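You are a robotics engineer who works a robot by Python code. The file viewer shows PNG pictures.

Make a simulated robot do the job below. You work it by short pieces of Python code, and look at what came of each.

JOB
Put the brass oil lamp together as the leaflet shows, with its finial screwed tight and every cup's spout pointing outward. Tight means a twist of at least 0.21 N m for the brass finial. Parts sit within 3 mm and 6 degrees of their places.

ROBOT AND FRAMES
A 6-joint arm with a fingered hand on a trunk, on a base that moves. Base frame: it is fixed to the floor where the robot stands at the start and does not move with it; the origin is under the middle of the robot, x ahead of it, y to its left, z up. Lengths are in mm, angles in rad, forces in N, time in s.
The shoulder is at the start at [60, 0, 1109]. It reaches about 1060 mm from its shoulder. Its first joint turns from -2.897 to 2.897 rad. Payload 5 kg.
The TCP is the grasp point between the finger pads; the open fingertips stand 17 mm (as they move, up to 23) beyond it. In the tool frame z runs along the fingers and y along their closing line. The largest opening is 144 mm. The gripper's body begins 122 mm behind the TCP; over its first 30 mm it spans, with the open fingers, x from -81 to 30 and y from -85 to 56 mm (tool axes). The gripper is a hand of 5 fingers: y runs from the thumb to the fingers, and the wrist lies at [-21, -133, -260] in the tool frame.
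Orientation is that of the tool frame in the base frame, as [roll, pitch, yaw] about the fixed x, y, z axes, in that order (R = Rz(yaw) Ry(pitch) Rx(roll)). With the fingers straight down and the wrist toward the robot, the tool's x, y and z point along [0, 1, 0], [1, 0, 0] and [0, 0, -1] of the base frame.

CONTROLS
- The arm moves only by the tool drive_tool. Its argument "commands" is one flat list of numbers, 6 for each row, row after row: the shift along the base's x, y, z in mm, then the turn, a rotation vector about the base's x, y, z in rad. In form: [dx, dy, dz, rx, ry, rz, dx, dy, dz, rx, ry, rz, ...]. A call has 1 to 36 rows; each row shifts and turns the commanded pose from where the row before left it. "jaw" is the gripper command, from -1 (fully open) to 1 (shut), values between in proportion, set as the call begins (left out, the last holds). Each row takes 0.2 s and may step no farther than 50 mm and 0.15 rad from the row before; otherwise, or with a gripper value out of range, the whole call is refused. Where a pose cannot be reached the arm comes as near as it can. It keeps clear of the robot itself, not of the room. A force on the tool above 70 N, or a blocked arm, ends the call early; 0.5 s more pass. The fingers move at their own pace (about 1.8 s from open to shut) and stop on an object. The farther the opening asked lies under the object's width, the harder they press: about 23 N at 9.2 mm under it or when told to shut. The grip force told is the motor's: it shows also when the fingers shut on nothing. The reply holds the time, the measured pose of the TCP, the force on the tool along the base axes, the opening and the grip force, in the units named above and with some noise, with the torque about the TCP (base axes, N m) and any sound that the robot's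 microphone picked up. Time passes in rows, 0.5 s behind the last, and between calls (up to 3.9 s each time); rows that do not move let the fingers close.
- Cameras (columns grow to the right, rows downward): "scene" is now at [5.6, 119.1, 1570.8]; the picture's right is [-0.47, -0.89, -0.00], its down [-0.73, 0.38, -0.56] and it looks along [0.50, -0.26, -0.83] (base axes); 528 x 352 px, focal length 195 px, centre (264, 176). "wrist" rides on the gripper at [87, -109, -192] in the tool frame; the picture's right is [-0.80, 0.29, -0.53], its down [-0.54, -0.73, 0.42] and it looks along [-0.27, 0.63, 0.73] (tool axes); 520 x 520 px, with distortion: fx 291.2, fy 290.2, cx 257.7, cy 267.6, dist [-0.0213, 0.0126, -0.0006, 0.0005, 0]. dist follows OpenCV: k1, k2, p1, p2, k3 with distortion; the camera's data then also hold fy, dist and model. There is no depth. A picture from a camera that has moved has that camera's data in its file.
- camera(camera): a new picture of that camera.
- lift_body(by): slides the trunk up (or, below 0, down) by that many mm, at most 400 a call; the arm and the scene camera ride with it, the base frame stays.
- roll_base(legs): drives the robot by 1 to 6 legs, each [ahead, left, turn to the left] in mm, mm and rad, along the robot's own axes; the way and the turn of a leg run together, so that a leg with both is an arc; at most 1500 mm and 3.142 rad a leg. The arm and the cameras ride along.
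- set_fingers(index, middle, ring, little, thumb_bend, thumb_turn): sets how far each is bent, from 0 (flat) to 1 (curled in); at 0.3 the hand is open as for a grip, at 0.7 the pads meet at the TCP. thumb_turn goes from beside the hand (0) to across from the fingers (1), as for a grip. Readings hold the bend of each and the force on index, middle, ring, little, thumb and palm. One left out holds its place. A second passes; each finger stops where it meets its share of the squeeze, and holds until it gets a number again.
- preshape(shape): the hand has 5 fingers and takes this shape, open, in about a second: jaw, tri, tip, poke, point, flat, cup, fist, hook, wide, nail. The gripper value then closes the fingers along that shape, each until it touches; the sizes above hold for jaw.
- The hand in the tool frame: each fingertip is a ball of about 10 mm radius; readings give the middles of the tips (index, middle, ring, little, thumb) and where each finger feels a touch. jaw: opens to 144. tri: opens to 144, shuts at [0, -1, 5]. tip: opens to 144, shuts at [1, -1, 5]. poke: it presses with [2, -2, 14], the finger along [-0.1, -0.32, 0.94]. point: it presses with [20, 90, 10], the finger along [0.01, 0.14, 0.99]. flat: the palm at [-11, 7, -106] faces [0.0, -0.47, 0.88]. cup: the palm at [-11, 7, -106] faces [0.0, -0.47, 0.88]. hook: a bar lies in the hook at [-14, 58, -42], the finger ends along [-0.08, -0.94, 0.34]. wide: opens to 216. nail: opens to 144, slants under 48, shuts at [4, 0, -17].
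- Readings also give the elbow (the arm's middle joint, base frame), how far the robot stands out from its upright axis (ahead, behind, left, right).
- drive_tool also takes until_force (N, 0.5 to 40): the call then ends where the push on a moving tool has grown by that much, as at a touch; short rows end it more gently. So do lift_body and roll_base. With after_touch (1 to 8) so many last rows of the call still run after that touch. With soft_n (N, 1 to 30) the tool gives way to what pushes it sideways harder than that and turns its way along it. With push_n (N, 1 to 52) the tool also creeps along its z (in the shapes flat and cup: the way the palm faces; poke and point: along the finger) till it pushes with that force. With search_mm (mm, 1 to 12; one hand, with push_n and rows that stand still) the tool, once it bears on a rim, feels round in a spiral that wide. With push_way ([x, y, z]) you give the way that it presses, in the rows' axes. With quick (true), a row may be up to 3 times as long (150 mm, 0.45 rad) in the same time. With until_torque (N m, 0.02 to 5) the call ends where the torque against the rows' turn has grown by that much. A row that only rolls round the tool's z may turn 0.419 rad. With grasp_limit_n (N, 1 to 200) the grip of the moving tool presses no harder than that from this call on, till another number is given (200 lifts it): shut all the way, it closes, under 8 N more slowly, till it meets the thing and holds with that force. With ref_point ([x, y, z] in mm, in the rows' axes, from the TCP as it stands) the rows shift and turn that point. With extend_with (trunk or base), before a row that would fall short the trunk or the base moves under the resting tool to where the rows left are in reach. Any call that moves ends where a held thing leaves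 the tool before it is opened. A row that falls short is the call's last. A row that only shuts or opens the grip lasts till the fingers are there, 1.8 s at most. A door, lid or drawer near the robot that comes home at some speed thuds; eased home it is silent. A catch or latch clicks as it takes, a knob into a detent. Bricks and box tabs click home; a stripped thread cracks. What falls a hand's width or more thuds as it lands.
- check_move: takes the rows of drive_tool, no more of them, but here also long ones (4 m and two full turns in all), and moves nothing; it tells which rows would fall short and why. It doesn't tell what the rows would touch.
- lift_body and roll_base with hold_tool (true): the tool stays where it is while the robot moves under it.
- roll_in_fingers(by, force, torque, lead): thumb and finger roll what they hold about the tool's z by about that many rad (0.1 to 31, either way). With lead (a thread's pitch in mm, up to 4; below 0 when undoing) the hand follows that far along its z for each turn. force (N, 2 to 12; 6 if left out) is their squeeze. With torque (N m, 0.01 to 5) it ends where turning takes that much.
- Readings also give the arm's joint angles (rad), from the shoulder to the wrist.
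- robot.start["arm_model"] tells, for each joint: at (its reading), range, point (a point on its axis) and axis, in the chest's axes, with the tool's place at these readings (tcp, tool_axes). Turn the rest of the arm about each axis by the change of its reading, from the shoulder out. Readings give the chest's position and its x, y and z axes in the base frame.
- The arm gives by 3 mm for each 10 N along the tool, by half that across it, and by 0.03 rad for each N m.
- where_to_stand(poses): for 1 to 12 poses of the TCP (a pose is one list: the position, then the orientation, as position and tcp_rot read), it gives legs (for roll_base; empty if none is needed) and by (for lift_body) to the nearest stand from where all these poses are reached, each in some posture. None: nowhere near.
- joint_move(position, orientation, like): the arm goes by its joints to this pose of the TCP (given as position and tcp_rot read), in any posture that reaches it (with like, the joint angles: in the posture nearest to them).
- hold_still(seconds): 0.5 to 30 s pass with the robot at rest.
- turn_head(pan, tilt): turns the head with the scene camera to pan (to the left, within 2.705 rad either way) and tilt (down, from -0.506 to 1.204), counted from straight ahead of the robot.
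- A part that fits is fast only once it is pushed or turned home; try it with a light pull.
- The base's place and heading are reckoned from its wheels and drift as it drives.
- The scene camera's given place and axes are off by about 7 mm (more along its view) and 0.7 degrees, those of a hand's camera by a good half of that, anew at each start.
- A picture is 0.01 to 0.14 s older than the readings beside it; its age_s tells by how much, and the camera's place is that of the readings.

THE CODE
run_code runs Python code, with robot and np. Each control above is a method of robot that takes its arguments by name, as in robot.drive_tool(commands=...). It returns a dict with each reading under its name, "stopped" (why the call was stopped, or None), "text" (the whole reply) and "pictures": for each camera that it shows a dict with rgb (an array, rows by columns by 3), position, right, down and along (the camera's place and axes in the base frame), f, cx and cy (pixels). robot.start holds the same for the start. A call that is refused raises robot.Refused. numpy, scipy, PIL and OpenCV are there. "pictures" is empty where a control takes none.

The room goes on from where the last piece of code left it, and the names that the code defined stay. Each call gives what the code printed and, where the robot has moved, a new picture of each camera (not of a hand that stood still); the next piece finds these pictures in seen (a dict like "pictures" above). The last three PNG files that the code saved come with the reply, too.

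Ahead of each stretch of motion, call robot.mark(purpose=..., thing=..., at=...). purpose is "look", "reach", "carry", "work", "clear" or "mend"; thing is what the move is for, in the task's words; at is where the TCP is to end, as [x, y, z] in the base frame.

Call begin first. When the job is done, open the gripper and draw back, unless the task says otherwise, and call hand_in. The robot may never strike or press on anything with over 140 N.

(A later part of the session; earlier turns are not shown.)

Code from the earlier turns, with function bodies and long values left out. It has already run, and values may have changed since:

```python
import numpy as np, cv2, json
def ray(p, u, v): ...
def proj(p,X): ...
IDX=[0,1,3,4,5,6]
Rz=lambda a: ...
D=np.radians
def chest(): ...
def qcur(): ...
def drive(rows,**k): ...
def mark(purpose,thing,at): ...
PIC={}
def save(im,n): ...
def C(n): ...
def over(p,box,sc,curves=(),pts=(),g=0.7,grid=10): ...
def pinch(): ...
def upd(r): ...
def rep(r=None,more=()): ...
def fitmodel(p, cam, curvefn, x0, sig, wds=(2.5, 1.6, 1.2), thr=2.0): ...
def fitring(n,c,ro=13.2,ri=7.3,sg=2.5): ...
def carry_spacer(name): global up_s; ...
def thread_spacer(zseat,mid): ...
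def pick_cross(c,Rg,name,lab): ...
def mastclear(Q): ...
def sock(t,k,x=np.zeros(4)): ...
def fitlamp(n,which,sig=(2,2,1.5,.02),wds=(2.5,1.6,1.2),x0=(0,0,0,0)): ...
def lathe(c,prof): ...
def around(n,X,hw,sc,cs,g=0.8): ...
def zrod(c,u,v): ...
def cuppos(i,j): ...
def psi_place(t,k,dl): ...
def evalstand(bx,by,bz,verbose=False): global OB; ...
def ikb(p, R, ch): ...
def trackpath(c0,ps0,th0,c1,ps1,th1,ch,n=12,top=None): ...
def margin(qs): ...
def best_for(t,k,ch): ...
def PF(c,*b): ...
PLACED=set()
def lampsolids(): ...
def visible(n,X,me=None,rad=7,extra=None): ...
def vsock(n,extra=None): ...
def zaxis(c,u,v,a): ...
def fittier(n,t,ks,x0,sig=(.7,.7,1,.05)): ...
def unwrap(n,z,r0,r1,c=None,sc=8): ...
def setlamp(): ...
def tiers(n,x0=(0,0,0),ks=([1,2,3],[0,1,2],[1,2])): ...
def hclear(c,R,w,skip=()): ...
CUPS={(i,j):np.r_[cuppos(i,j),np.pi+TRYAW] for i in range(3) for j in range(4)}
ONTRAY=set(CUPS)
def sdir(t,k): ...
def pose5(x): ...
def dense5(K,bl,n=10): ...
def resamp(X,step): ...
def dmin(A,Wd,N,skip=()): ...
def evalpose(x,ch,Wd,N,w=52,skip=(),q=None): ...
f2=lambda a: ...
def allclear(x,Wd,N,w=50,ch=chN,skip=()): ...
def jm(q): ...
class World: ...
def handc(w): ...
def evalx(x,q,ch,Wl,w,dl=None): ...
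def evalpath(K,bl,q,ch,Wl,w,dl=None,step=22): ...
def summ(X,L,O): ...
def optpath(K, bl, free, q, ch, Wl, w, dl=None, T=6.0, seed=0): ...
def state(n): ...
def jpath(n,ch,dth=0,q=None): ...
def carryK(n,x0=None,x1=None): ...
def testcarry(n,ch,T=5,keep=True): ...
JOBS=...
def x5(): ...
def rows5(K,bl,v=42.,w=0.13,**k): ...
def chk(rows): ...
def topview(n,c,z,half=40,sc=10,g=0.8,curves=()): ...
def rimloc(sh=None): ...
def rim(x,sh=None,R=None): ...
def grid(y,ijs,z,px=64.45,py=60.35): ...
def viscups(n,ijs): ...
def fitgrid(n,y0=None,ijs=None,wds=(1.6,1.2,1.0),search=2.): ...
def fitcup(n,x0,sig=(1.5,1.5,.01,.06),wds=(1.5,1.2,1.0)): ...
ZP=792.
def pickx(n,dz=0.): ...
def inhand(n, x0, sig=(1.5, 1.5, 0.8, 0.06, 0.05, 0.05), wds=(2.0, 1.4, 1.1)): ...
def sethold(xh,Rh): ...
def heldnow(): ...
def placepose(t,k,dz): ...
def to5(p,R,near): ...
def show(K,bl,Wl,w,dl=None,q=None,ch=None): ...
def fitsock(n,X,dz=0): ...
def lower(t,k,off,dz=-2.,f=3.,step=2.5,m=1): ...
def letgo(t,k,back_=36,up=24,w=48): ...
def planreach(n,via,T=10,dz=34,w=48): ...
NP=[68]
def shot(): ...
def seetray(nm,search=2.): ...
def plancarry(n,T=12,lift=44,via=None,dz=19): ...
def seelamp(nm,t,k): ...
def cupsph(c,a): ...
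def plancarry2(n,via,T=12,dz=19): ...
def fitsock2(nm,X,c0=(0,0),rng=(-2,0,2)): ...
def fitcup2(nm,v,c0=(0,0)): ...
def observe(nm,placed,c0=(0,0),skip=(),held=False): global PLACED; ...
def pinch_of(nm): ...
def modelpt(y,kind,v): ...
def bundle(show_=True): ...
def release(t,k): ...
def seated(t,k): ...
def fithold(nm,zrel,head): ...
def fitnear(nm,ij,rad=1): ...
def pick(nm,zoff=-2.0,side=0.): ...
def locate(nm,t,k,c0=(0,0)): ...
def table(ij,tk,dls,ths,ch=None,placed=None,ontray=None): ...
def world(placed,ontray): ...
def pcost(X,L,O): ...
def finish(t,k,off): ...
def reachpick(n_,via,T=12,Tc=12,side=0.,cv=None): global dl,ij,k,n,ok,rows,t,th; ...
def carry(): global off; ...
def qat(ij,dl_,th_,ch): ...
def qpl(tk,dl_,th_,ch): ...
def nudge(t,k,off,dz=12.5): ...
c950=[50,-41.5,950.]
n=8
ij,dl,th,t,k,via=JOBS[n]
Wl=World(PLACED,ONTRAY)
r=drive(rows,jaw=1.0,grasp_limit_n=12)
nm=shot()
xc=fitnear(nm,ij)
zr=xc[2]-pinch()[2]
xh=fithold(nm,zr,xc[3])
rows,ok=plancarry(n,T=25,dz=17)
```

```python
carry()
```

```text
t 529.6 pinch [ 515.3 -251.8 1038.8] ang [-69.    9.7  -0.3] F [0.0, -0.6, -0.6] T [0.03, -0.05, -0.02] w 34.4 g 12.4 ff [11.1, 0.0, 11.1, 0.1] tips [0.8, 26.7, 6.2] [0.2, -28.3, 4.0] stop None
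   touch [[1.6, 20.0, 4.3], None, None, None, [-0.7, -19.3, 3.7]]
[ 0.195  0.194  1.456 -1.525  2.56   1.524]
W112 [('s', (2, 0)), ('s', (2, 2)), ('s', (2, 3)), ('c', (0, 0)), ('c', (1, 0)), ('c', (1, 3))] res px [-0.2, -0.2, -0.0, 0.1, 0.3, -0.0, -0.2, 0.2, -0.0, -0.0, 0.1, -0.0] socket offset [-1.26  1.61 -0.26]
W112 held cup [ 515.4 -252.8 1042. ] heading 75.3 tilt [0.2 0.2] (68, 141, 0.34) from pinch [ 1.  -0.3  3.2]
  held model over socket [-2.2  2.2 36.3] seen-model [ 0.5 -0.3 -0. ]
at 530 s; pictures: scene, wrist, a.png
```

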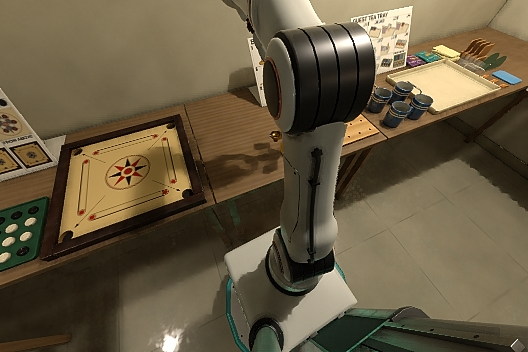

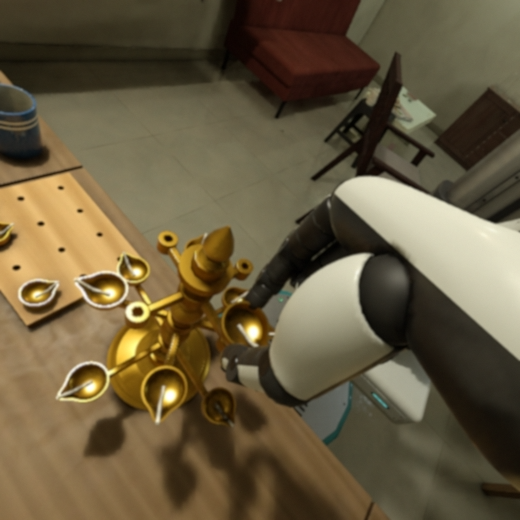

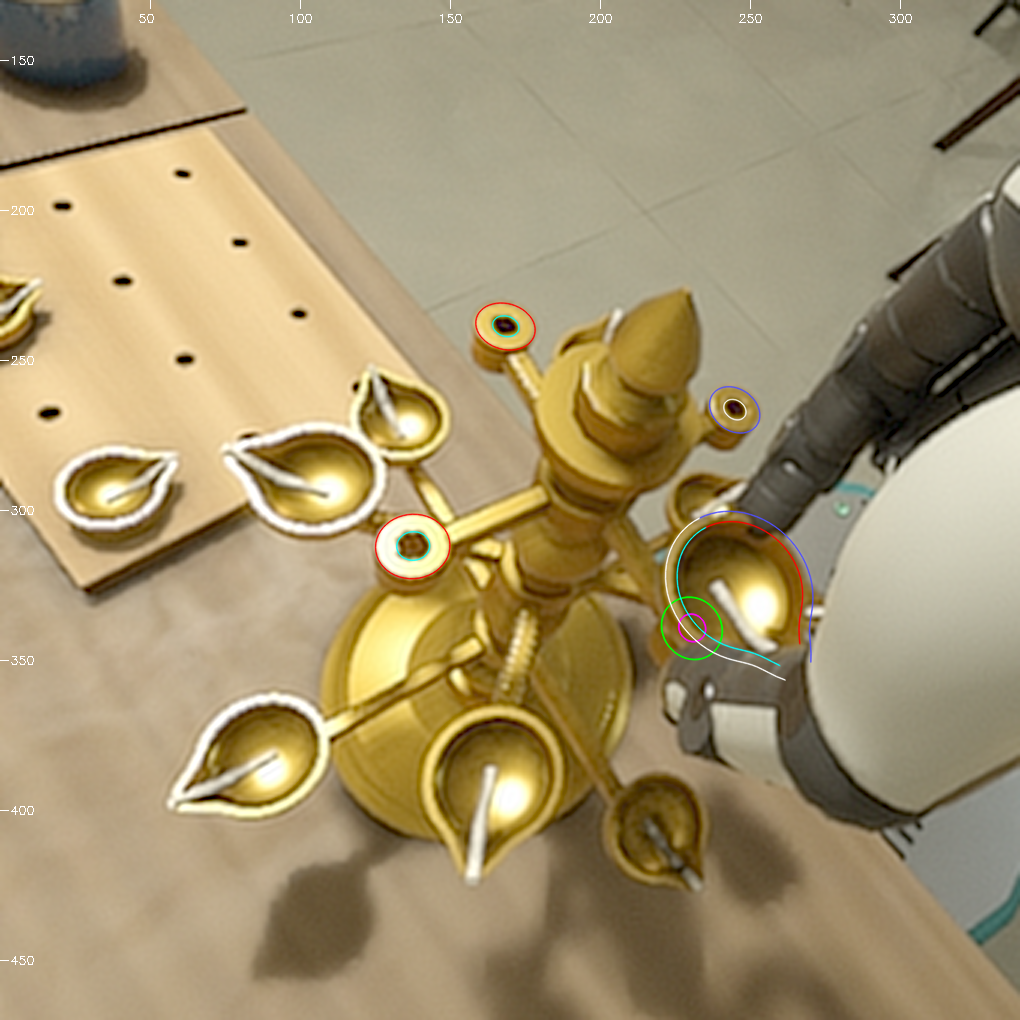

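```python
letgo.__defaults__=(24,32,48)
nm=finish(t,k,[-1.65,1.8])
```

```text
t 532.1 pinch [ 518.1 -254.  1021.3] ang [-69.1  10.    0. ] F [-0.4, 0.2, 0.5] T [0.02, 0.02, -0.02] w 34.4 g 12.0 ff [11.7, 0.0, 11.7, 0.0] tips [1.1, 27.0, 5.5] [0.2, -28.3, 4.0] stop stopped in row 9: the force on the tool changed by as much as was asked; the commanded pose now lies on the row's line, as far along as the tool got
   touch [[1.1, 20.6, 4.9], None, None, None, [1.0, -20.3, 3.6]]
   stopped in row 9 the force on the tool changed by as much as was asked; the commanded pose now lies on the row's line, as far along as the tool got
rim over socket [ 0.6 -0.  18.8]
[[518, -254, 1021, -69, 10], [517, -251, 1036, -69, 10], [510, -232, 1053, -69, 10]]
L 41 hand 17 crown@0/2, tip 14 crown@0/2, arm 159 fin@0/2, leaf 366 leaf@0/2, jm 0.22 e 0.0 mast 107 dq 0.09 qend [ 0.16  0.15  1.47 -1.58  2.64  1.48]
16/14/159 50/41/192 50/41/192
t 535.6 pinch [ 508.3 -230.5 1053.5] ang [-69.1  10.    0. ] F [-0.2, 0.4, 0.0] T [0.03, 0.01, -0.01] w 47.8 g 0.0 ff [0.0, 0.0, 0.0, 0.0] tips [0.5, 34.4, 6.3] [0.3, -35.3, 3.0] stop None
placed (2, 1) spout error 3.8 [-0.6  1.4 17.9] (103, 141, 0.26)
at 536 s; pictures: scene, wrist, a.png
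```

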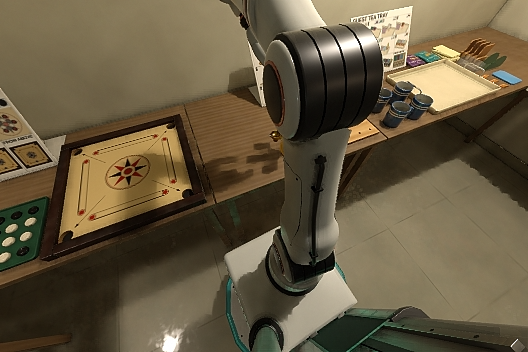

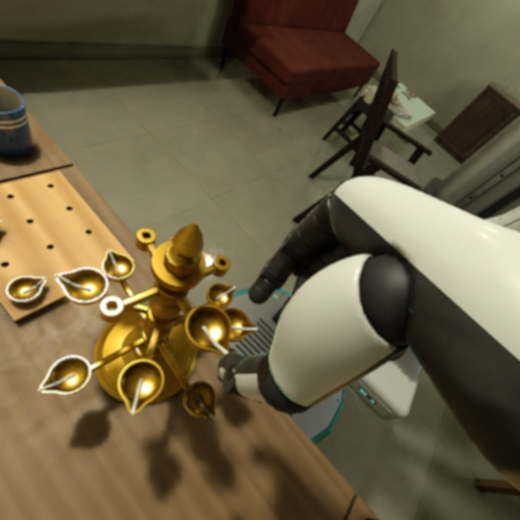

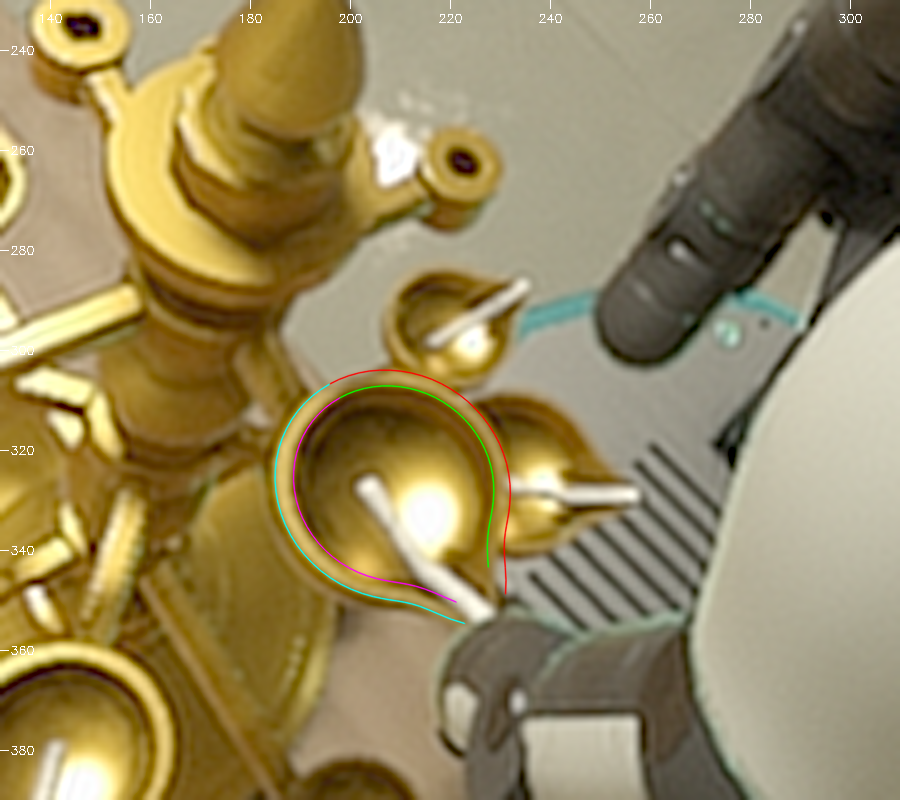

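```python
reachpick(9,[(440,-250,1075,-58,9),(420,-420,1060,-42,8),(540,-650,900,-37,8)],T=16,Tc=16)
```

```text
201 969
[[508, -230, 1053, -69, 10], [427, -266, 1052, -54, 4], [383, -380, 1057, -56, 21], [532, -634, 872, -36, 3], [562, -673, 826, -37, 8]]
L 607 hand 31 cup21@1/28, tip 15 cup21@1/28, arm 55 fin@28/28, leaf 227 leaf@28/28, jm 0.22 e 0.0 mast 42 dq 0.09 qend [ 0.79  0.81  1.04 -1.07  1.35  1.34]
37/19/192 34/20/172 44/35/158 39/37/149 41/47/138 42/54/116 47/47/90 45/54/69 50/80/63 74/82/73 92/93/82 110/108/79 92/75/74 67/47/64 39/25/55 39/25/55
18 ok True
t 540.3 pinch [ 560.6 -674.2  825.4] ang [-37.    8.    0.1] F [-0.4, 0.2, 0.0] T [-0.05, -0.02, 0.01] w 47.8 g 0.1 ff [0.0, 0.1, 0.0, 0.0] tips [0.5, 34.4, 6.3] [0.3, -35.3, 3.0] stop None
[ 0.791  0.819  1.033 -1.068  1.353  1.333]
W114 near fit [0.07 1.48 0.63] (139, 282, 0.35)
[  1.    2.7 -31.1]
W114 near fit [0.07 1.48 0.63] (139, 282, 0.35)
t 542.0 pinch [ 563.9 -672.6  791.9] ang [-37.    7.9   0.1] F [-0.2, 0.7, -0.3] T [0.03, -0.02, -0.01] w 47.8 g 0.1 ff [0.1, 0.0, 0.0, 0.0] tips [0.5, 34.4, 6.3] [0.3, -35.3, 3.0] stop None
W115 near fit [ 0.63 -0.03  0.4 ] (128, 282, 0.37)
cup from pinch [-1.15 -1.28  2.16]
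t 544.0 pinch [ 563.9 -672.8  792.3] ang [-37.    8.    0.1] F [0.3, 0.1, 0.0] T [0.04, -0.02, -0.02] w 35.4 g 11.8 ff [11.1, 0.0, 11.1, 0.1] tips [0.8, 27.5, 5.2] [0.1, -28.0, 4.0] stop None
   mean force [0.08, -0.13, -0.09]
   touch [[0.2, 20.3, 4.9], None, None, None, [-0.1, -20.4, 3.3]]
W116 hold from pinch [-1.27 -0.8   2.16] heading 175.0 (75, 141, 0.25)
picked True [ 0.785  0.846  1.068 -1.068  1.299  1.401]
177 848
[[564, -673, 792, -37, 8], [564, -673, 844, -37, 8], [506, -607, 888, -52, 8], [399, -428, 1011, -45, 5], [410, -352, 1043, -37, 8], [448, -297, 1037, -46, 8]]
L 533 hand 11 tray22@0/25, tip 8 tray22@0/25, arm 44 fin@0/25, cup 4 sock22@25/25, leaf 210 leaf@0/25, jm 0.31 e 0.0 mast 49 dq 0.08 qend [ 0.3  -0.12  1.8  -1.31  2.06  1.43]
11/7/43/17 48/35/56/39 72/56/62/45 89/72/69/57 106/101/76/87 93/94/81/99 81/79/82/87 55/82/72/84 45/63/74/74 49/50/88/58 37/49/109/49 30/32/127/45 21/16/133/12 21/13/138/4
19 ok True min hand 20 cup 4
at 544 s; pictures: scene, wrist, b.png, a.png
```

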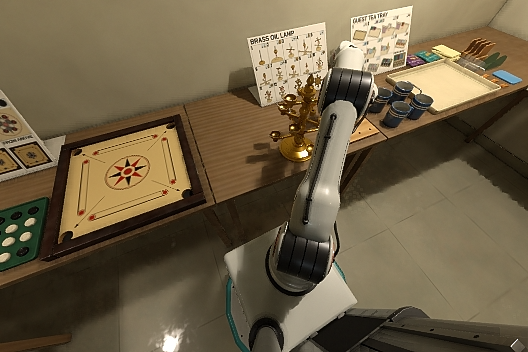

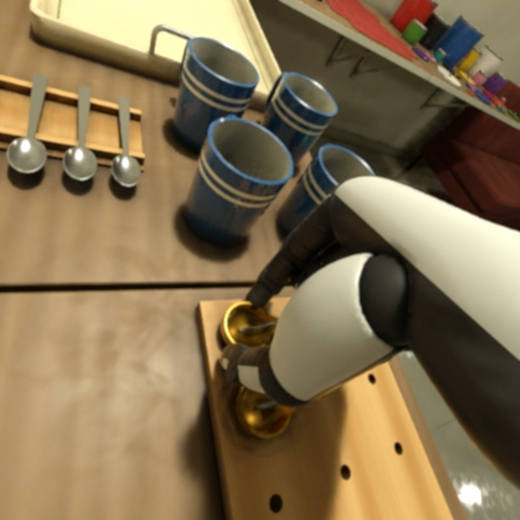

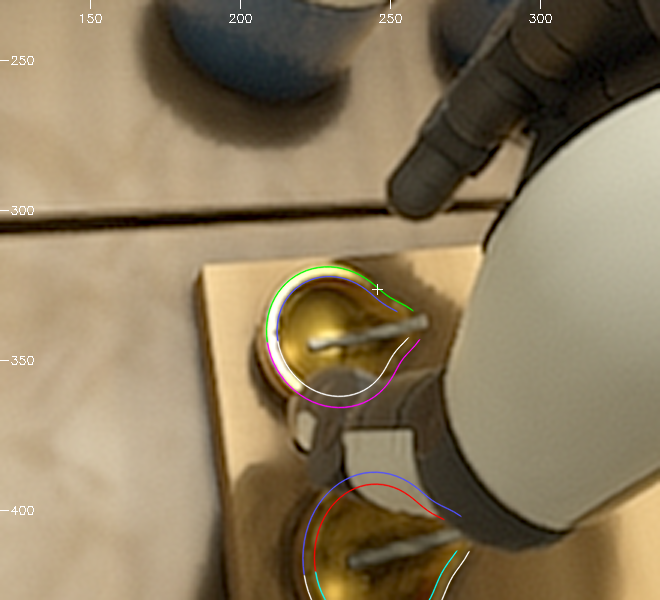

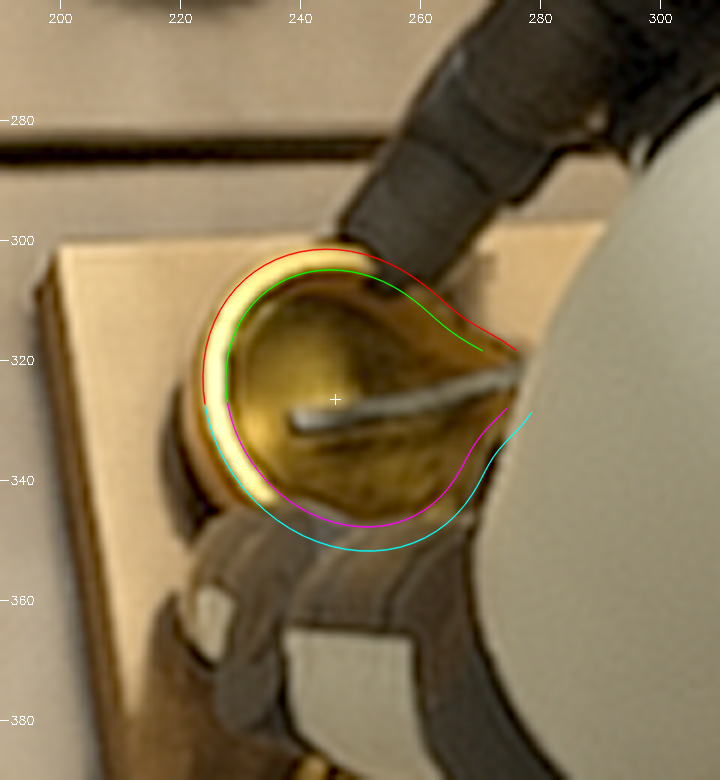

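```python
def wickpts(nm,cx,uv):
    o,d=ray(C(nm),*uv);Rm=Rz(cx[3]);return Rm.T@(o-cx[:3]),Rm.T@d
cA=np.r_[505.5,-548.8,793.7,D(176.1)];cB=np.r_[506.5,-550.0,794.5,D(176.0)]
def tri2(rs):
    A=np.zeros((3,3));b=np.zeros(3)
    for o,d in rs:M=np.eye(3)-np.outer(d,d);A+=M;b+=M@o
    return np.linalg.solve(A,b)
c78=fitcup2('W78',(0,0),(0,0))[0];c68=fitcup2('W68',(0,0),(1.5,-2))[0];print(c78,c68)
wi=tri2([wickpts('W62',cA,(178,448)),wickpts('W74',cB,(187.3,389)),wickpts('W78',c78,(83,323.7)),wickpts('W68',c68,(206,333))])
wt=tri2([wickpts('W62',cA,(219,430.3)),wickpts('W74',cB,(208.3,417.5)),wickpts('W78',c78,(37,335.5)),wickpts('W68',c68,(240,317))]);print(wi.round(1),wt.round(1))
wk=tri2([wickpts('W62',cA,(200,439.5)),wickpts('W78',c78,(61,333)),wickpts('W68',c68,(226,326.5))]);print(wk.round(1))
WICK=np.array([[wi[0],0,wi[2]],[wk[0],0,wk[2]],[wt[0],0,wt[2]]])
def wick(x): return np.array(x[:3])+WICK@Rz(x[3]).T
ch_,Rc=heldnow();xh=np.r_[ch_,np.arctan2(Rc[1,0],Rc[0,0])]
xs=fitcup2('W113',(2,1))[0];xs0=np.r_[xs[:3],sdir(2,1)]
save(np.hstack([over(C('W116'),(215,290,290,360),9,[wick(xh)],g=0.6),over(C('W113'),(175,295,250,365),9,[wick(xs),wick(xs0)],g=0.7)]),'a.png')
```

```text
[ 605.049 -330.571  875.463   -0.209] [ 607.547 -332.239  875.464   -0.192]
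[ -3.2  -0.3 -12.2] [28.6  0.   1.5]
[14.6 -0.1 -9.4]
at 544 s; pictures: a.png
```

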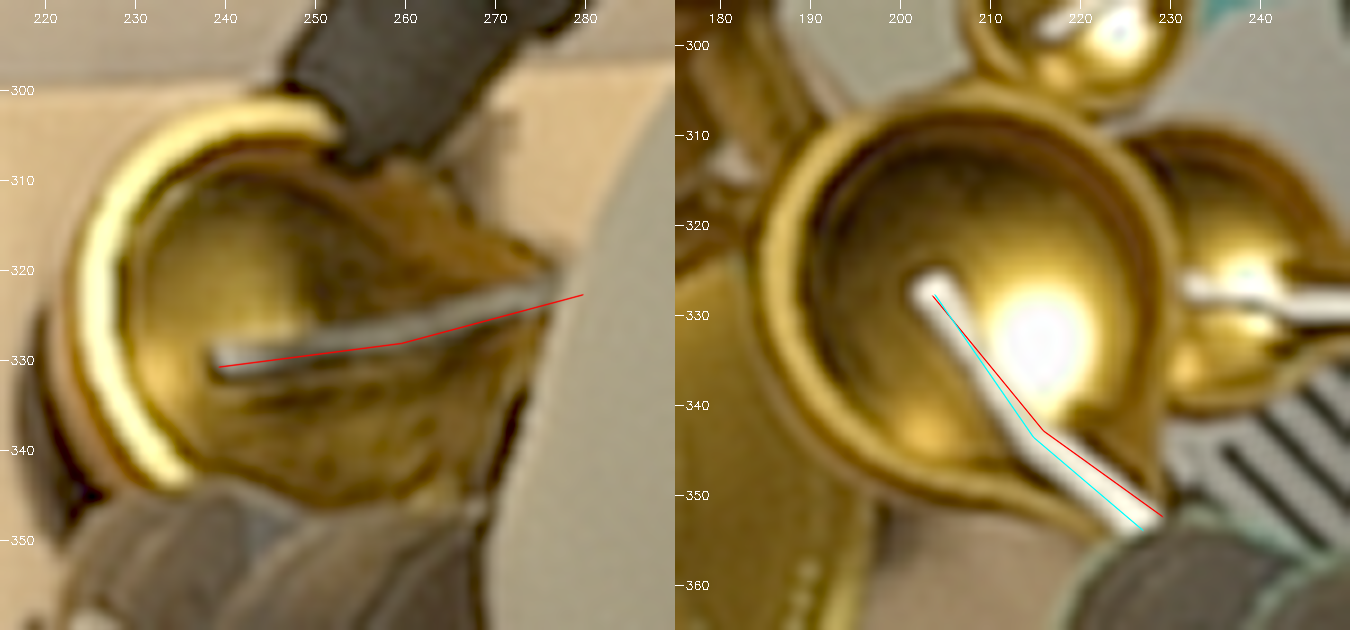

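```python
xh[3]+=D(2.1);sethold(xh,Rz(xh[3]))
rows,ok=plancarry(n,T=6,via=[(506,-607,888,-44,8),(399,-428,1015,-45,7),(405,-340,1045,-44,8)],dz=17)
if ok:carry()
```

```text
67 849
[[564, -673, 792, -37, 8], [564, -673, 844, -37, 8], [516, -599, 896, -43, 11], [399, -415, 1015, -45, 7], [409, -342, 1045, -42, 7], [448, -297, 1038, -48, 8]]
L 532 hand 11 tray22@0/25, tip 8 tray22@0/25, arm 44 fin@0/25, cup 5 sock22@25/25, leaf 210 leaf@0/25, jm 0.33 e 0.0 mast 55 dq 0.09 qend [ 0.31 -0.1   1.78 -1.33  2.09  1.44]
11/7/43/17 48/35/56/39 75/58/64/45 94/77/68/59 102/106/71/88 89/92/75/97 72/77/71/84 47/80/64/80 39/56/69/70 44/46/85/54 35/48/106/47 30/32/127/45 22/17/134/13 20/12/138/5
19 ok True min hand 20 cup 5
t 548.8 pinch [ 447.8 -296.4 1038.2] ang [-48.1   8.2  -0.3] F [-0.4, -0.3, -0.3] T [0.04, 0.02, 0.0] w 35.4 g 12.2 ff [11.5, 0.0, 11.6, 0.0] tips [0.8, 27.5, 5.2] [0.1, -28.0, 4.0] stop None
   touch [[0.7, 19.8, 4.7], None, None, None, [0.3, -20.2, 4.1]]
[ 0.297 -0.098  1.782 -1.333  2.093  1.445]
W117 [('s', (2, 0)), ('s', (2, 3)), ('c', (0, 0)), ('c', (1, 0)), ('c', (1, 3)), ('c', (2, 1))] res px [-0.3, -0.2, -0.0, 0.1, -0.2, 0.2, -0.0, -0.2, 0.6, 0.0, 0.2, 0.0] socket offset [ 1.36  0.62 -0.43]
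W117 held cup [ 446.8 -296.7 1040.4] heading 163.2 tilt [-2.5 -1.9] (57, 141, 0.28) from pinch [-0.5 -1.   2.2]
  held model over socket [-0.4  0.9 34.7] seen-model [ 0.4 -0.7  0. ]
at 549 s; pictures: scene, wrist, a.png
```

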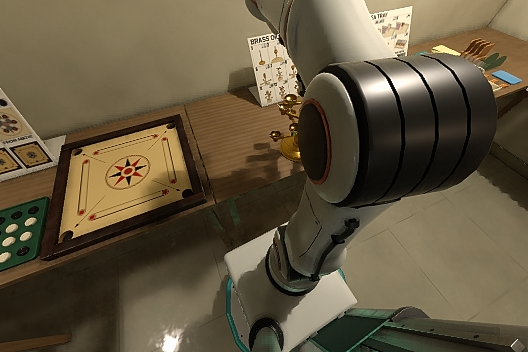

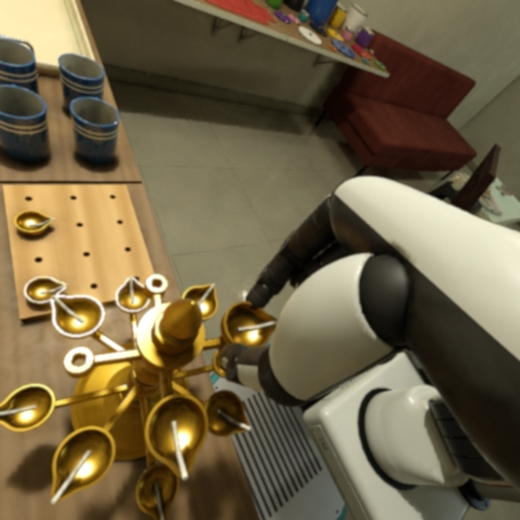

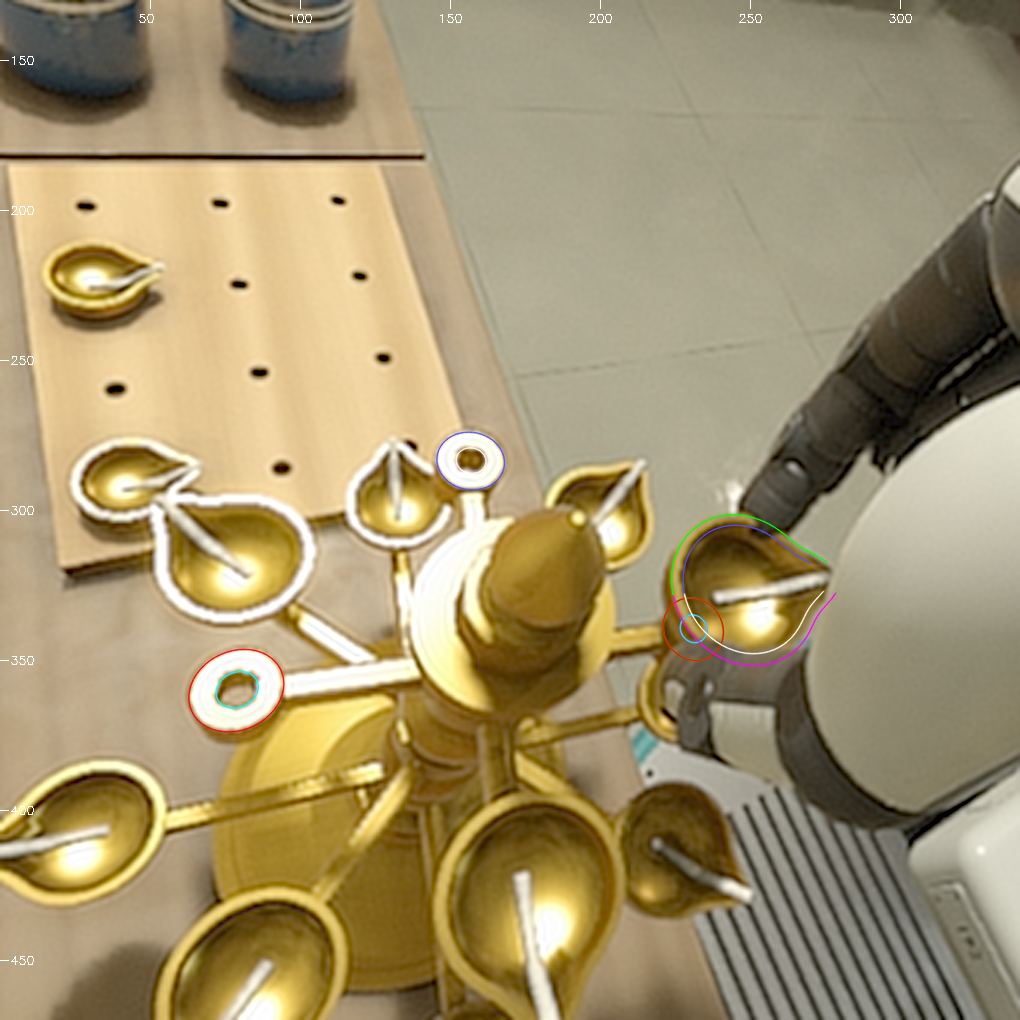

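```python
nm=finish(t,k,[1.0,0.9])
if nm:
    xs=fitcup2(nm,(t,k))[0];save(over(C(nm),(170,285,260,365),8,[wick(np.r_[xs[:3],sdir(t,k)])],g=0.7),'b.png')
```

```text
t 551.3 pinch [ 449.8 -297.1 1022.2] ang [-48.3   8.    0.2] F [-0.4, 1.2, 0.9] T [0.02, -0.01, -0.01] w 36.1 g 12.0 ff [11.8, 0.1, 11.9, 0.0] tips [0.8, 27.5, 5.2] [0.1, -28.0, 4.0] stop stopped in row 9: the force on the tool changed by as much as was asked; the commanded pose now lies on the row's line, as far along as the tool got
   touch [[0.3, 19.7, 4.5], None, None, None, [-0.3, -20.3, 2.9]]
   stopped in row 9 the force on the tool changed by as much as was asked; the commanded pose now lies on the row's line, as far along as the tool got
rim over socket [ 1.5  0.2 18.7]
[[450, -297, 1022, -48, 8], [447, -294, 1037, -48, 8], [434, -279, 1054, -48, 8]]
L 41 hand 15 crown@0/2, tip 12 crown@0/2, arm 125 fin@0/2, leaf 427 leaf@0/2, jm 0.35 e 0.0 mast 59 dq 0.06 qend [ 0.28 -0.15  1.8  -1.37  2.16  1.4 ]
15/11/125 48/39/163 48/39/163
t 554.2 pinch [ 434.3 -278.4 1053. ] ang [-48.3   8.1   0.2] F [-0.2, -0.7, 0.1] T [-0.04, -0.01, 0.01] w 48.4 g 0.1 ff [0.1, 0.0, 0.0, 0.0] tips [0.4, 34.0, 6.6] [-1.2, -35.2, 3.9] stop None
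placed (2, 2) spout error 1.4 [ 1.7  0.7 17.9] (99, 141, 0.3)
at 554 s; pictures: scene, wrist, a.png, b.png
```

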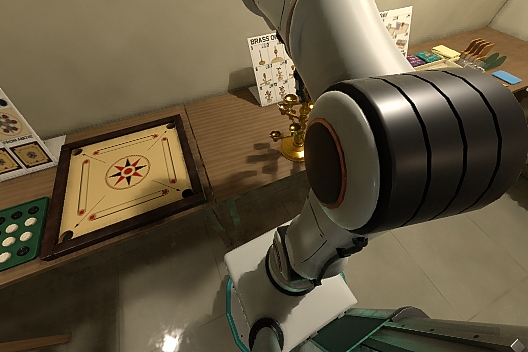

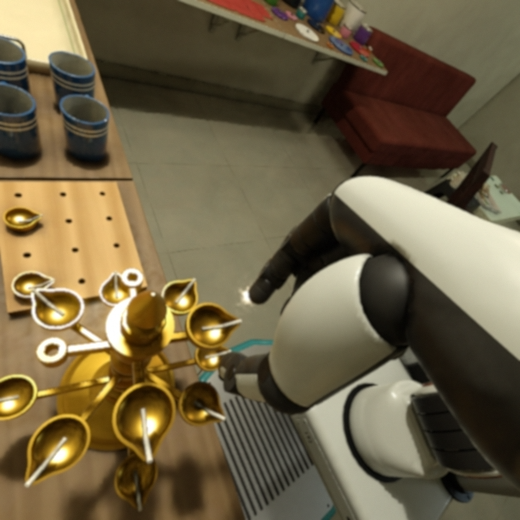

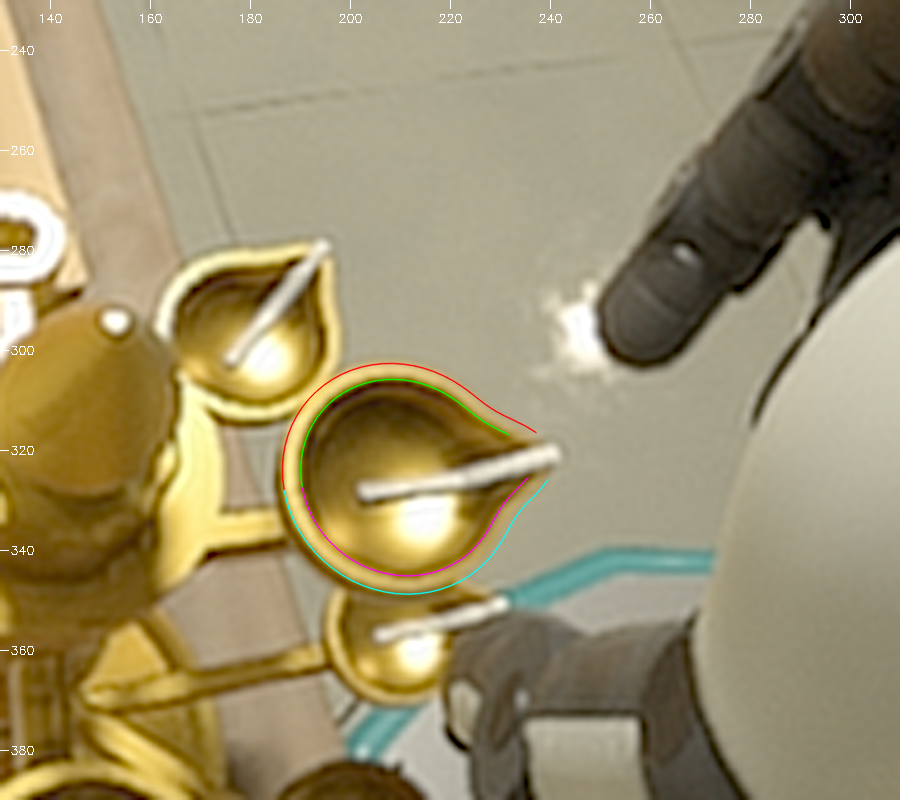

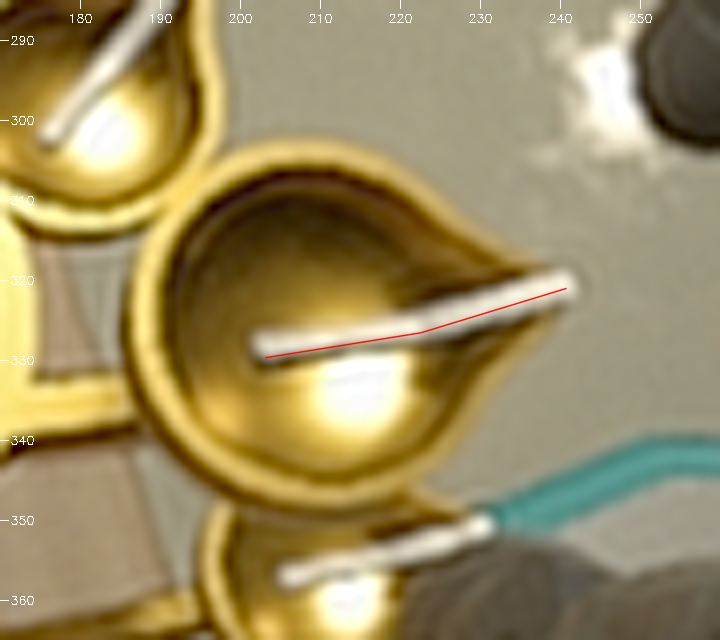

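```python
table((2,2),(2,0),(-25,-20,-15,-10),(2,7,12))
Wl=World(PLACED|{(2,0)},set())
for th_ in(10,16,22,28):
    row=[]
    for dl_ in(28,34,40,44):
        x=np.r_[CUPS[2,0][:2],ZP,-3.9+dl_,th_];q,e=ikb(*pose5(x),chest());o=[evalx(x+[0,0,dz,0,0],q,chest(),Wl,48) for dz in(0,17,34,52)]
        a=min((v['hand'] for v in o),key=lambda v:v[0]);b=min((v['arm'] for v in o),key=lambda v:v[0]);row.append('%d: %s / %s %.2f'%(dl_,f2(a),f2(b),min(v['jm'] for v in o)))
    print(th_,' | '.join(row))
table((2,0),(2,3),(28,34,40),(10,16,22),placed=PLACED|{(2,0)},ontray={(2,0)})
```

```text
(2, 2) -> (2, 0) [ 50.2 -40.4 949.9]
2 -25: 57/53/ 22  0.93 > 21  0.65  |-20: 55/51/ 26  0.99 > 24  0.54  |-15: 54/50/ 31  1.00 > 28  0.43  |-10: 53/48/ 35  0.91 > 31  0.31  
7 -25: 56/52/ 25  1.04 > 22  0.64  |-20: 55/50/ 28  0.95 > 26  0.53  |-15: 53/48/ 32  0.86 > 29  0.41  |-10: 52/48/ 38  0.78 > 32  0.28  
12 -25: 56/50/ 23  0.91 > 24  0.54  |-20: 54/48/ 28  0.82 > 27  0.44  |-15: 53/47/ 35  0.73 > 30  0.31  |-10: 52/47/ 43  0.65 > 33  0.17  
10 28: 8 cup20 / 2 sock23 0.20 | 34: 5 cup20 / 14 sock23 0.18 | 40: 7 cup20 / 26 sock23 0.21 | 44: 10 cup20 / 35 sock23 0.25
16 28: 13 cup20 / 17 sock23 0.12 | 34: 13 cup03 / 31 sock23 0.17 | 40: 14 cup03 / 45 sock23 0.25 | 44: 13 sock23 / 54 sock23 0.32
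22 28: 11 cup03 / 34 cup12 0.12 | 34: 12 cup03 / 47 cup12 0.22 | 40: 11 sock23 / 60 cup12 0.33 | 44: 11 sock23 / 67 cup03 0.41
28 28: 9 cup03 / 35 cup12 0.20 | 34: 10 cup03 / 50 cup12 0.32 | 40: 13 cup03 / 64 cup03 0.43 | 44: 16 cup03 / 69 cup03 0.51
(2, 0) -> (2, 3) [ 50.2 -40.4 949.9]
10  28: 60/ 8/  2  0.20 > 21  0.64  | 34: 59/ 5/ 14  0.18 > 17  0.69  | 40: 57/ 6/ 26  0.21 > 13  0.73  
16  28: 60/14/ 17  0.12 > 21  0.72  | 34: 58/14/ 31  0.17 > 19  0.76  | 40: 57/14/ 45  0.25 > 15  0.80  
22  28: 60/11/ 34  0.12 > 22  0.79  | 34: 58/12/ 47  0.22 > 20  0.77  | 40: 57/11/ 60  0.33 > 17  0.66
at 554 s; pictures: none, as the robot has not moved
```

```python
JOBS[10]=((2,2),-15,7,2,0,[(590,-590,900,15,5),(625,-490,1010,85,4),(598,-358,1044,141,6)])
JOBS[11]=((2,0),40,18,2,3,[(570,-520,870,44,20),(520,-505,996,78,18),(480,-410,1042,106,18)])
reachpick(10,[(400,-350,1065,-42,8),(440,-500,1010,-30,7),(550,-605,880,-20,7)],T=16,Tc=18)
```

```text
249 743
[[434, -278, 1053, -48, 8], [400, -370, 1068, -41, 10], [449, -473, 993, -43, 9], [545, -579, 866, -28, 9], [566, -613, 826, -19, 7]]
L 470 hand 35 fin@3/22, tip 18 cup22@0/22, arm 44 fin@22/22, leaf 236 leaf@22/22, jm 0.31 e 0.0 mast 49 dq 0.07 qend [ 0.77  0.6   1.4  -0.99  1.02  1.3 ]
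39/18/162 35/26/152 37/29/140 37/47/119 40/38/93 41/49/72 45/75/61 64/72/62 63/79/59 76/81/51 68/47/45 42/25/43 42/25/43
15 ok True
t 558.1 pinch [ 563.9 -613.7  825.9] ang [-18.7   6.9  -0.3] F [0.1, 0.6, -0.2] T [0.03, -0.01, 0.02] w 48.4 g 0.0 ff [0.0, 0.0, 0.1, 0.1] tips [0.4, 34.0, 6.6] [-1.2, -35.2, 3.9] stop None
[ 0.761  0.593  1.405 -0.998  1.026  1.3  ]
W119 near fit [-0.47  0.36  0.73] (76, 141, 0.3)
[  1.4   0.9 -31.5]
W119 near fit [-0.47  0.36  0.73] (76, 141, 0.3)
t 560.0 pinch [ 566.  -612.2  792.9] ang [-19.3   6.8   0.2] F [-0.7, -0.3, 0.5] T [0.02, 0.04, 0.01] w 48.4 g 0.1 ff [0.1, 0.0, 0.1, 0.0] tips [0.4, 34.0, 6.6] [-1.2, -35.2, 3.9] stop None
W120 near fit [-0.48 -0.41  0.47] (74, 141, 0.28)
cup from pinch [-0.28 -1.46  1.24]
t 562.2 pinch [ 565.9 -612.5  792.8] ang [-19.3   6.8   0.2] F [-0.2, -0.9, -1.1] T [0.0, 0.0, 0.01] w 36.6 g 12.0 ff [11.3, 0.1, 11.1, 0.0] tips [0.2, 27.8, 4.9] [-0.1, -28.9, 4.3] stop None
   mean force [0.07, 0.1, -0.06]
   touch [[-1.3, 21.5, 5.2], None, None, None, [2.6, -22.0, 4.2]]
W121 hold from pinch [-0.11 -0.76  1.24] heading 183.7 (73, 141, 0.28)
picked True [ 0.759  0.632  1.424 -1.007  0.983  1.367]
116 1100
[[566, -613, 793, -19, 7], [566, -613, 845, -19, 7], [586, -556, 887, 20, 7], [587, -473, 981, 75, 5], [577, -357, 1046, 134, 9], [559, -326, 1038, 143, 7]]
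L 774 hand 27 crown@36/36, tip 20 crown@36/36, arm 32 fin@0/36, cup 6 sock20@36/36, leaf 227 leaf@0/36, jm 0.55 e 0.0 mast 107 dq 0.17 qend [ 0.8   0.41  1.15 -0.14  2.2  -2.4 ]
51/56/31/76 76/72/47/87 82/73/57/87 84/73/62/82 83/77/72/79 73/86/84/81 66/98/97/87 64/88/112/98 66/75/125/90 65/65/133/74 61/56/140/60 59/50/148/50 61/47/154/44 64/48/159/38 67/52/162/37 64/59/165/45 61/46/168/36 55/37/165/24 27/19/143/5 27/19/143/5
29 ok True min hand 27 cup 6
at 562 s; pictures: scene, wrist, b.png, a.png
```

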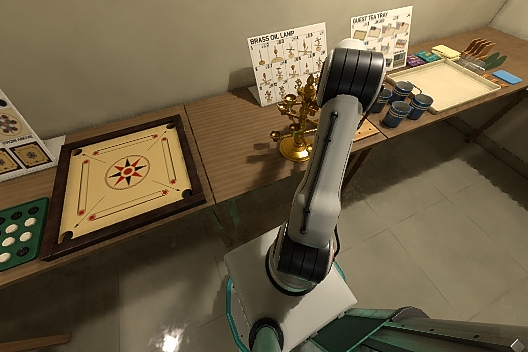

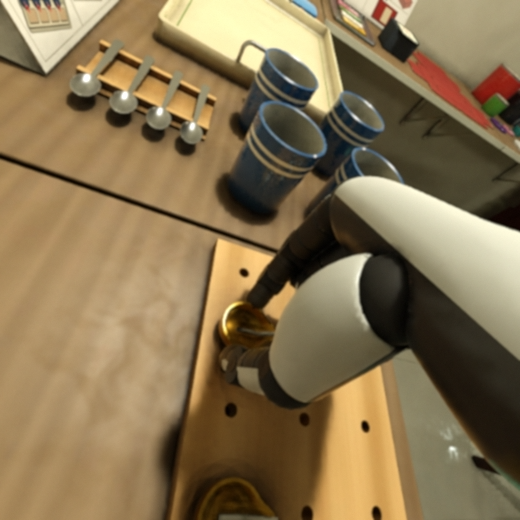

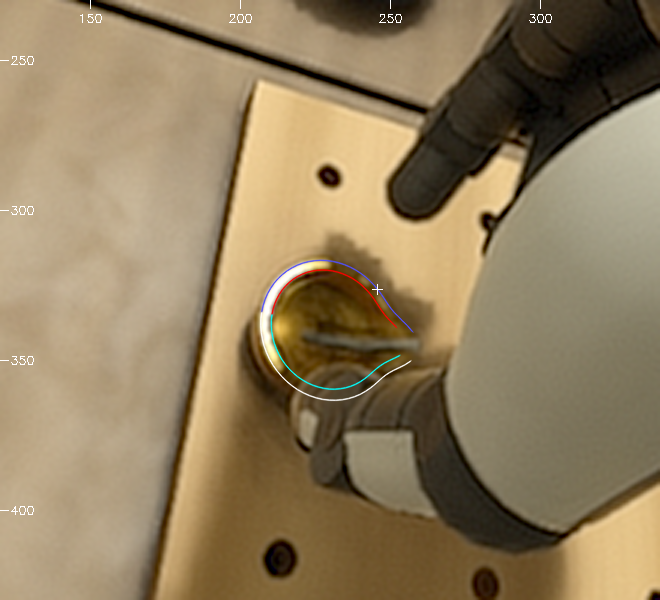

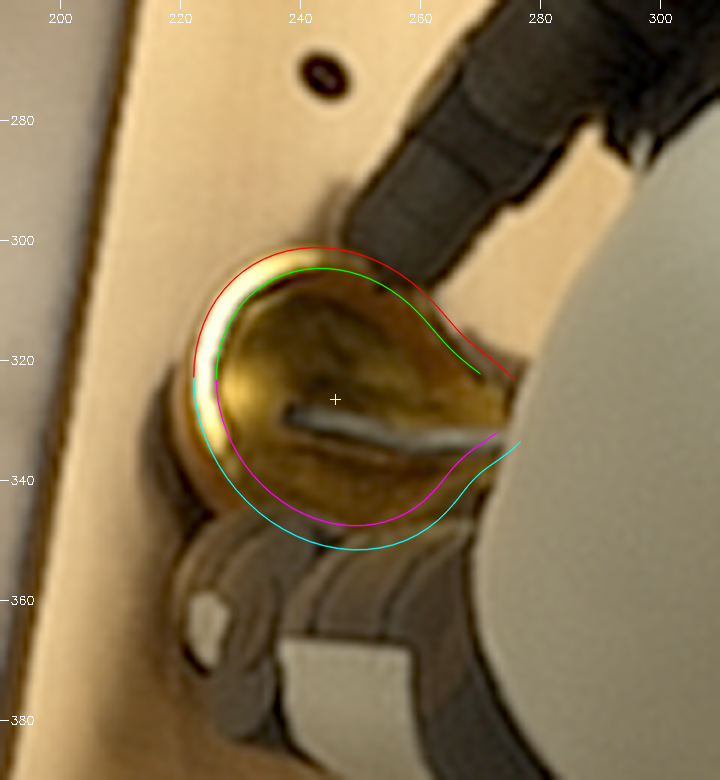

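```python
WL=np.vstack([WICK[0]+(WICK[1]-WICK[0])*np.linspace(.1,1,14)[:,None],WICK[1]+(WICK[2]-WICK[1])*np.linspace(0,.95,14)[1:,None]])
def wickhead(nm,x,span=12):
    c=C(nm);f_=PIC[nm]['f32'];w_=(f_[...,2]/(f_.sum(2)+30)).astype(np.float32);hs=np.arange(-span,span+.1,.25);sc=[]
    keep=None
    for h in hs:
        u=proj(c,x[:3]+WL@Rz(x[3]+D(h)).T)
        if keep is None:
            u0=proj(c,x[:3]+WL@Rz(x[3]).T).astype(int).clip(0,519);keep=(np.arange(len(WL))>7)&(HM[u0[:,1],u0[:,0]]==0)
        v=cv2.remap(w_,(u[keep,0:1]-.5).astype(np.float32),(u[keep,1:2]-.5).astype(np.float32),cv2.INTER_CUBIC);sc.append(v.mean())
    sc=np.array(sc);wt_=np.maximum(0,sc-(sc.max()-.35*(sc.max()-sc.min())));return float((hs*wt_).sum()/wt_.sum()),int(keep.sum())
HM=np.zeros((520,520),np.uint8);cv2.fillPoly(HM,[np.array([(280,312),(272,335),(266,348),(222,346),(215,380),(300,420),(520,520),(520,170),(330,175),(245,295),(262,308)],np.int32)],1)
ch_,Rc=heldnow();x=np.r_[ch_,D(176)];dh,m_=wickhead('W121',x);print(dh,m_)
x2,st=fitmodel(PIC['W121'],C('W121'),lambda y:rim([y[0],y[1],x[2],x[3]+D(dh)]),x[:2],np.array([2,2.]),(1.3,1.1,1.));print(x2-x[:2],st)
xh=np.r_[x2,x[2],x[3]+D(dh)];d2,_=wickhead('W121',xh);xh[3]+=D(d2);print(np.degrees(xh[3]));sethold(xh,Rz(xh[3]))
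save(over(C('W121'),(205,285,295,365),9,[wick(xh)]+rim(xh),g=0.6),'a.png')
rows,ok=plancarry(n,T=8,via=[(586,-570,892,20,7),(605,-480,990,80,5),(587,-357,1046,141,8)],dz=17)
```

```text
-1.9226142194626161 15
[0.068 0.15 ] (75, 141, 0.31)
174.55394347200703
55 1148
[[566, -613, 793, -19, 7], [566, -613, 845, -19, 7], [586, -563, 892, 21, 7], [605, -467, 990, 80, 5], [575, -364, 1044, 142, 8], [559, -325, 1039, 152, 7]]
L 815 hand 33 crown@38/38, tip 24 crown@38/38, arm 32 fin@0/38, cup 7 sock20@38/38, leaf 227 leaf@0/38, jm 0.38 e 0.0 mast 107 dq 0.16 qend [ 0.78  0.48  1.05 -0.29  2.39 -2.62]
51/56/31/76 76/72/47/87 83/75/59/89 87/77/66/87 90/81/76/85 80/90/90/87 74/101/102/92 70/95/116/102 71/81/130/97 70/70/138/82 65/62/145/69 63/56/152/60 64/53/159/54 67/52/164/51 70/54/169/45 75/58/172/45 68/57/174/48 59/44/176/39 52/33/170/26 32/24/148/6 32/24/148/6
30 ok True min hand 33 cup 7
at 562 s; pictures: a.png
```

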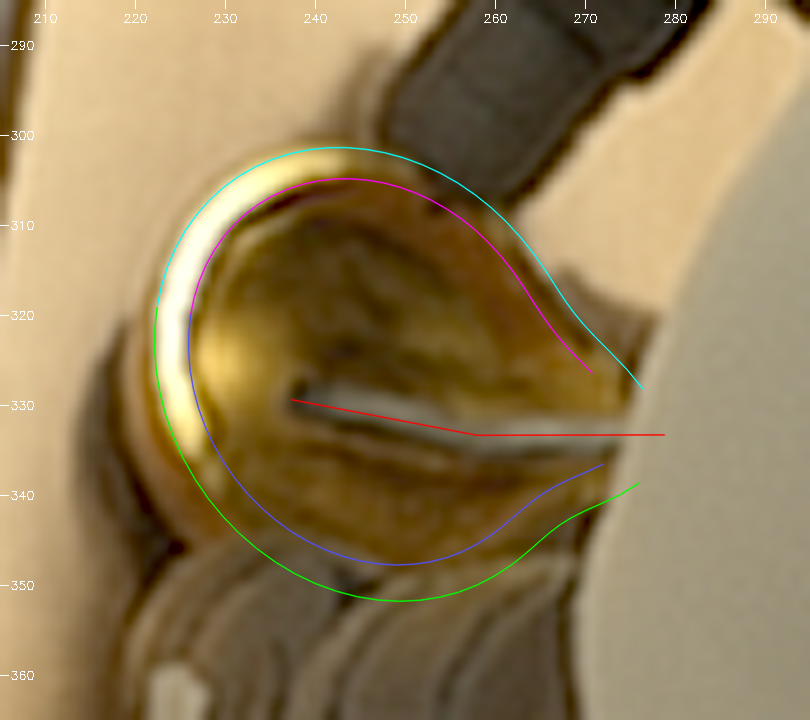

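```python
carry()
ch_,Rc=heldnow();print('wick',wickhead('W%d'%NP[0],np.r_[ch_,np.arctan2(Rc[1,0],Rc[0,0])]))
```

```text
t 569.3 pinch [ 558.4 -325.5 1038.2] ang [152.1   7.1   0. ] F [0.0, 0.0, -0.2] T [0.02, 0.04, -0.01] w 37.1 g 12.2 ff [10.5, 0.1, 10.5, 0.0] tips [0.7, 27.1, 5.1] [-1.3, -28.9, 3.8] stop None
   touch [[-2.1, 20.1, 5.0], None, None, None, [1.0, -21.2, 3.6]]
[ 0.773  0.485  1.047 -0.288  2.388 -2.613]
W122 [('s', (2, 3)), ('c', (0, 3)), ('c', (1, 2))] res px [-0.3, -0.3, 0.1, 0.0, 0.1, 0.2] socket offset [ 1.15 -1.99  0.28]
W122 held cup [ 559.1 -325.1 1039.5] heading -13.2 tilt [-3.3 -0.2] (41, 141, 0.53) from pinch [-0.4 -0.7  1.2]
  held model over socket [-0.6 -0.1 33.8] seen-model [ 0.3 -0.  -0. ]
wick (-2.166960963546011, 15)
at 569 s; pictures: scene, wrist, a.png
```

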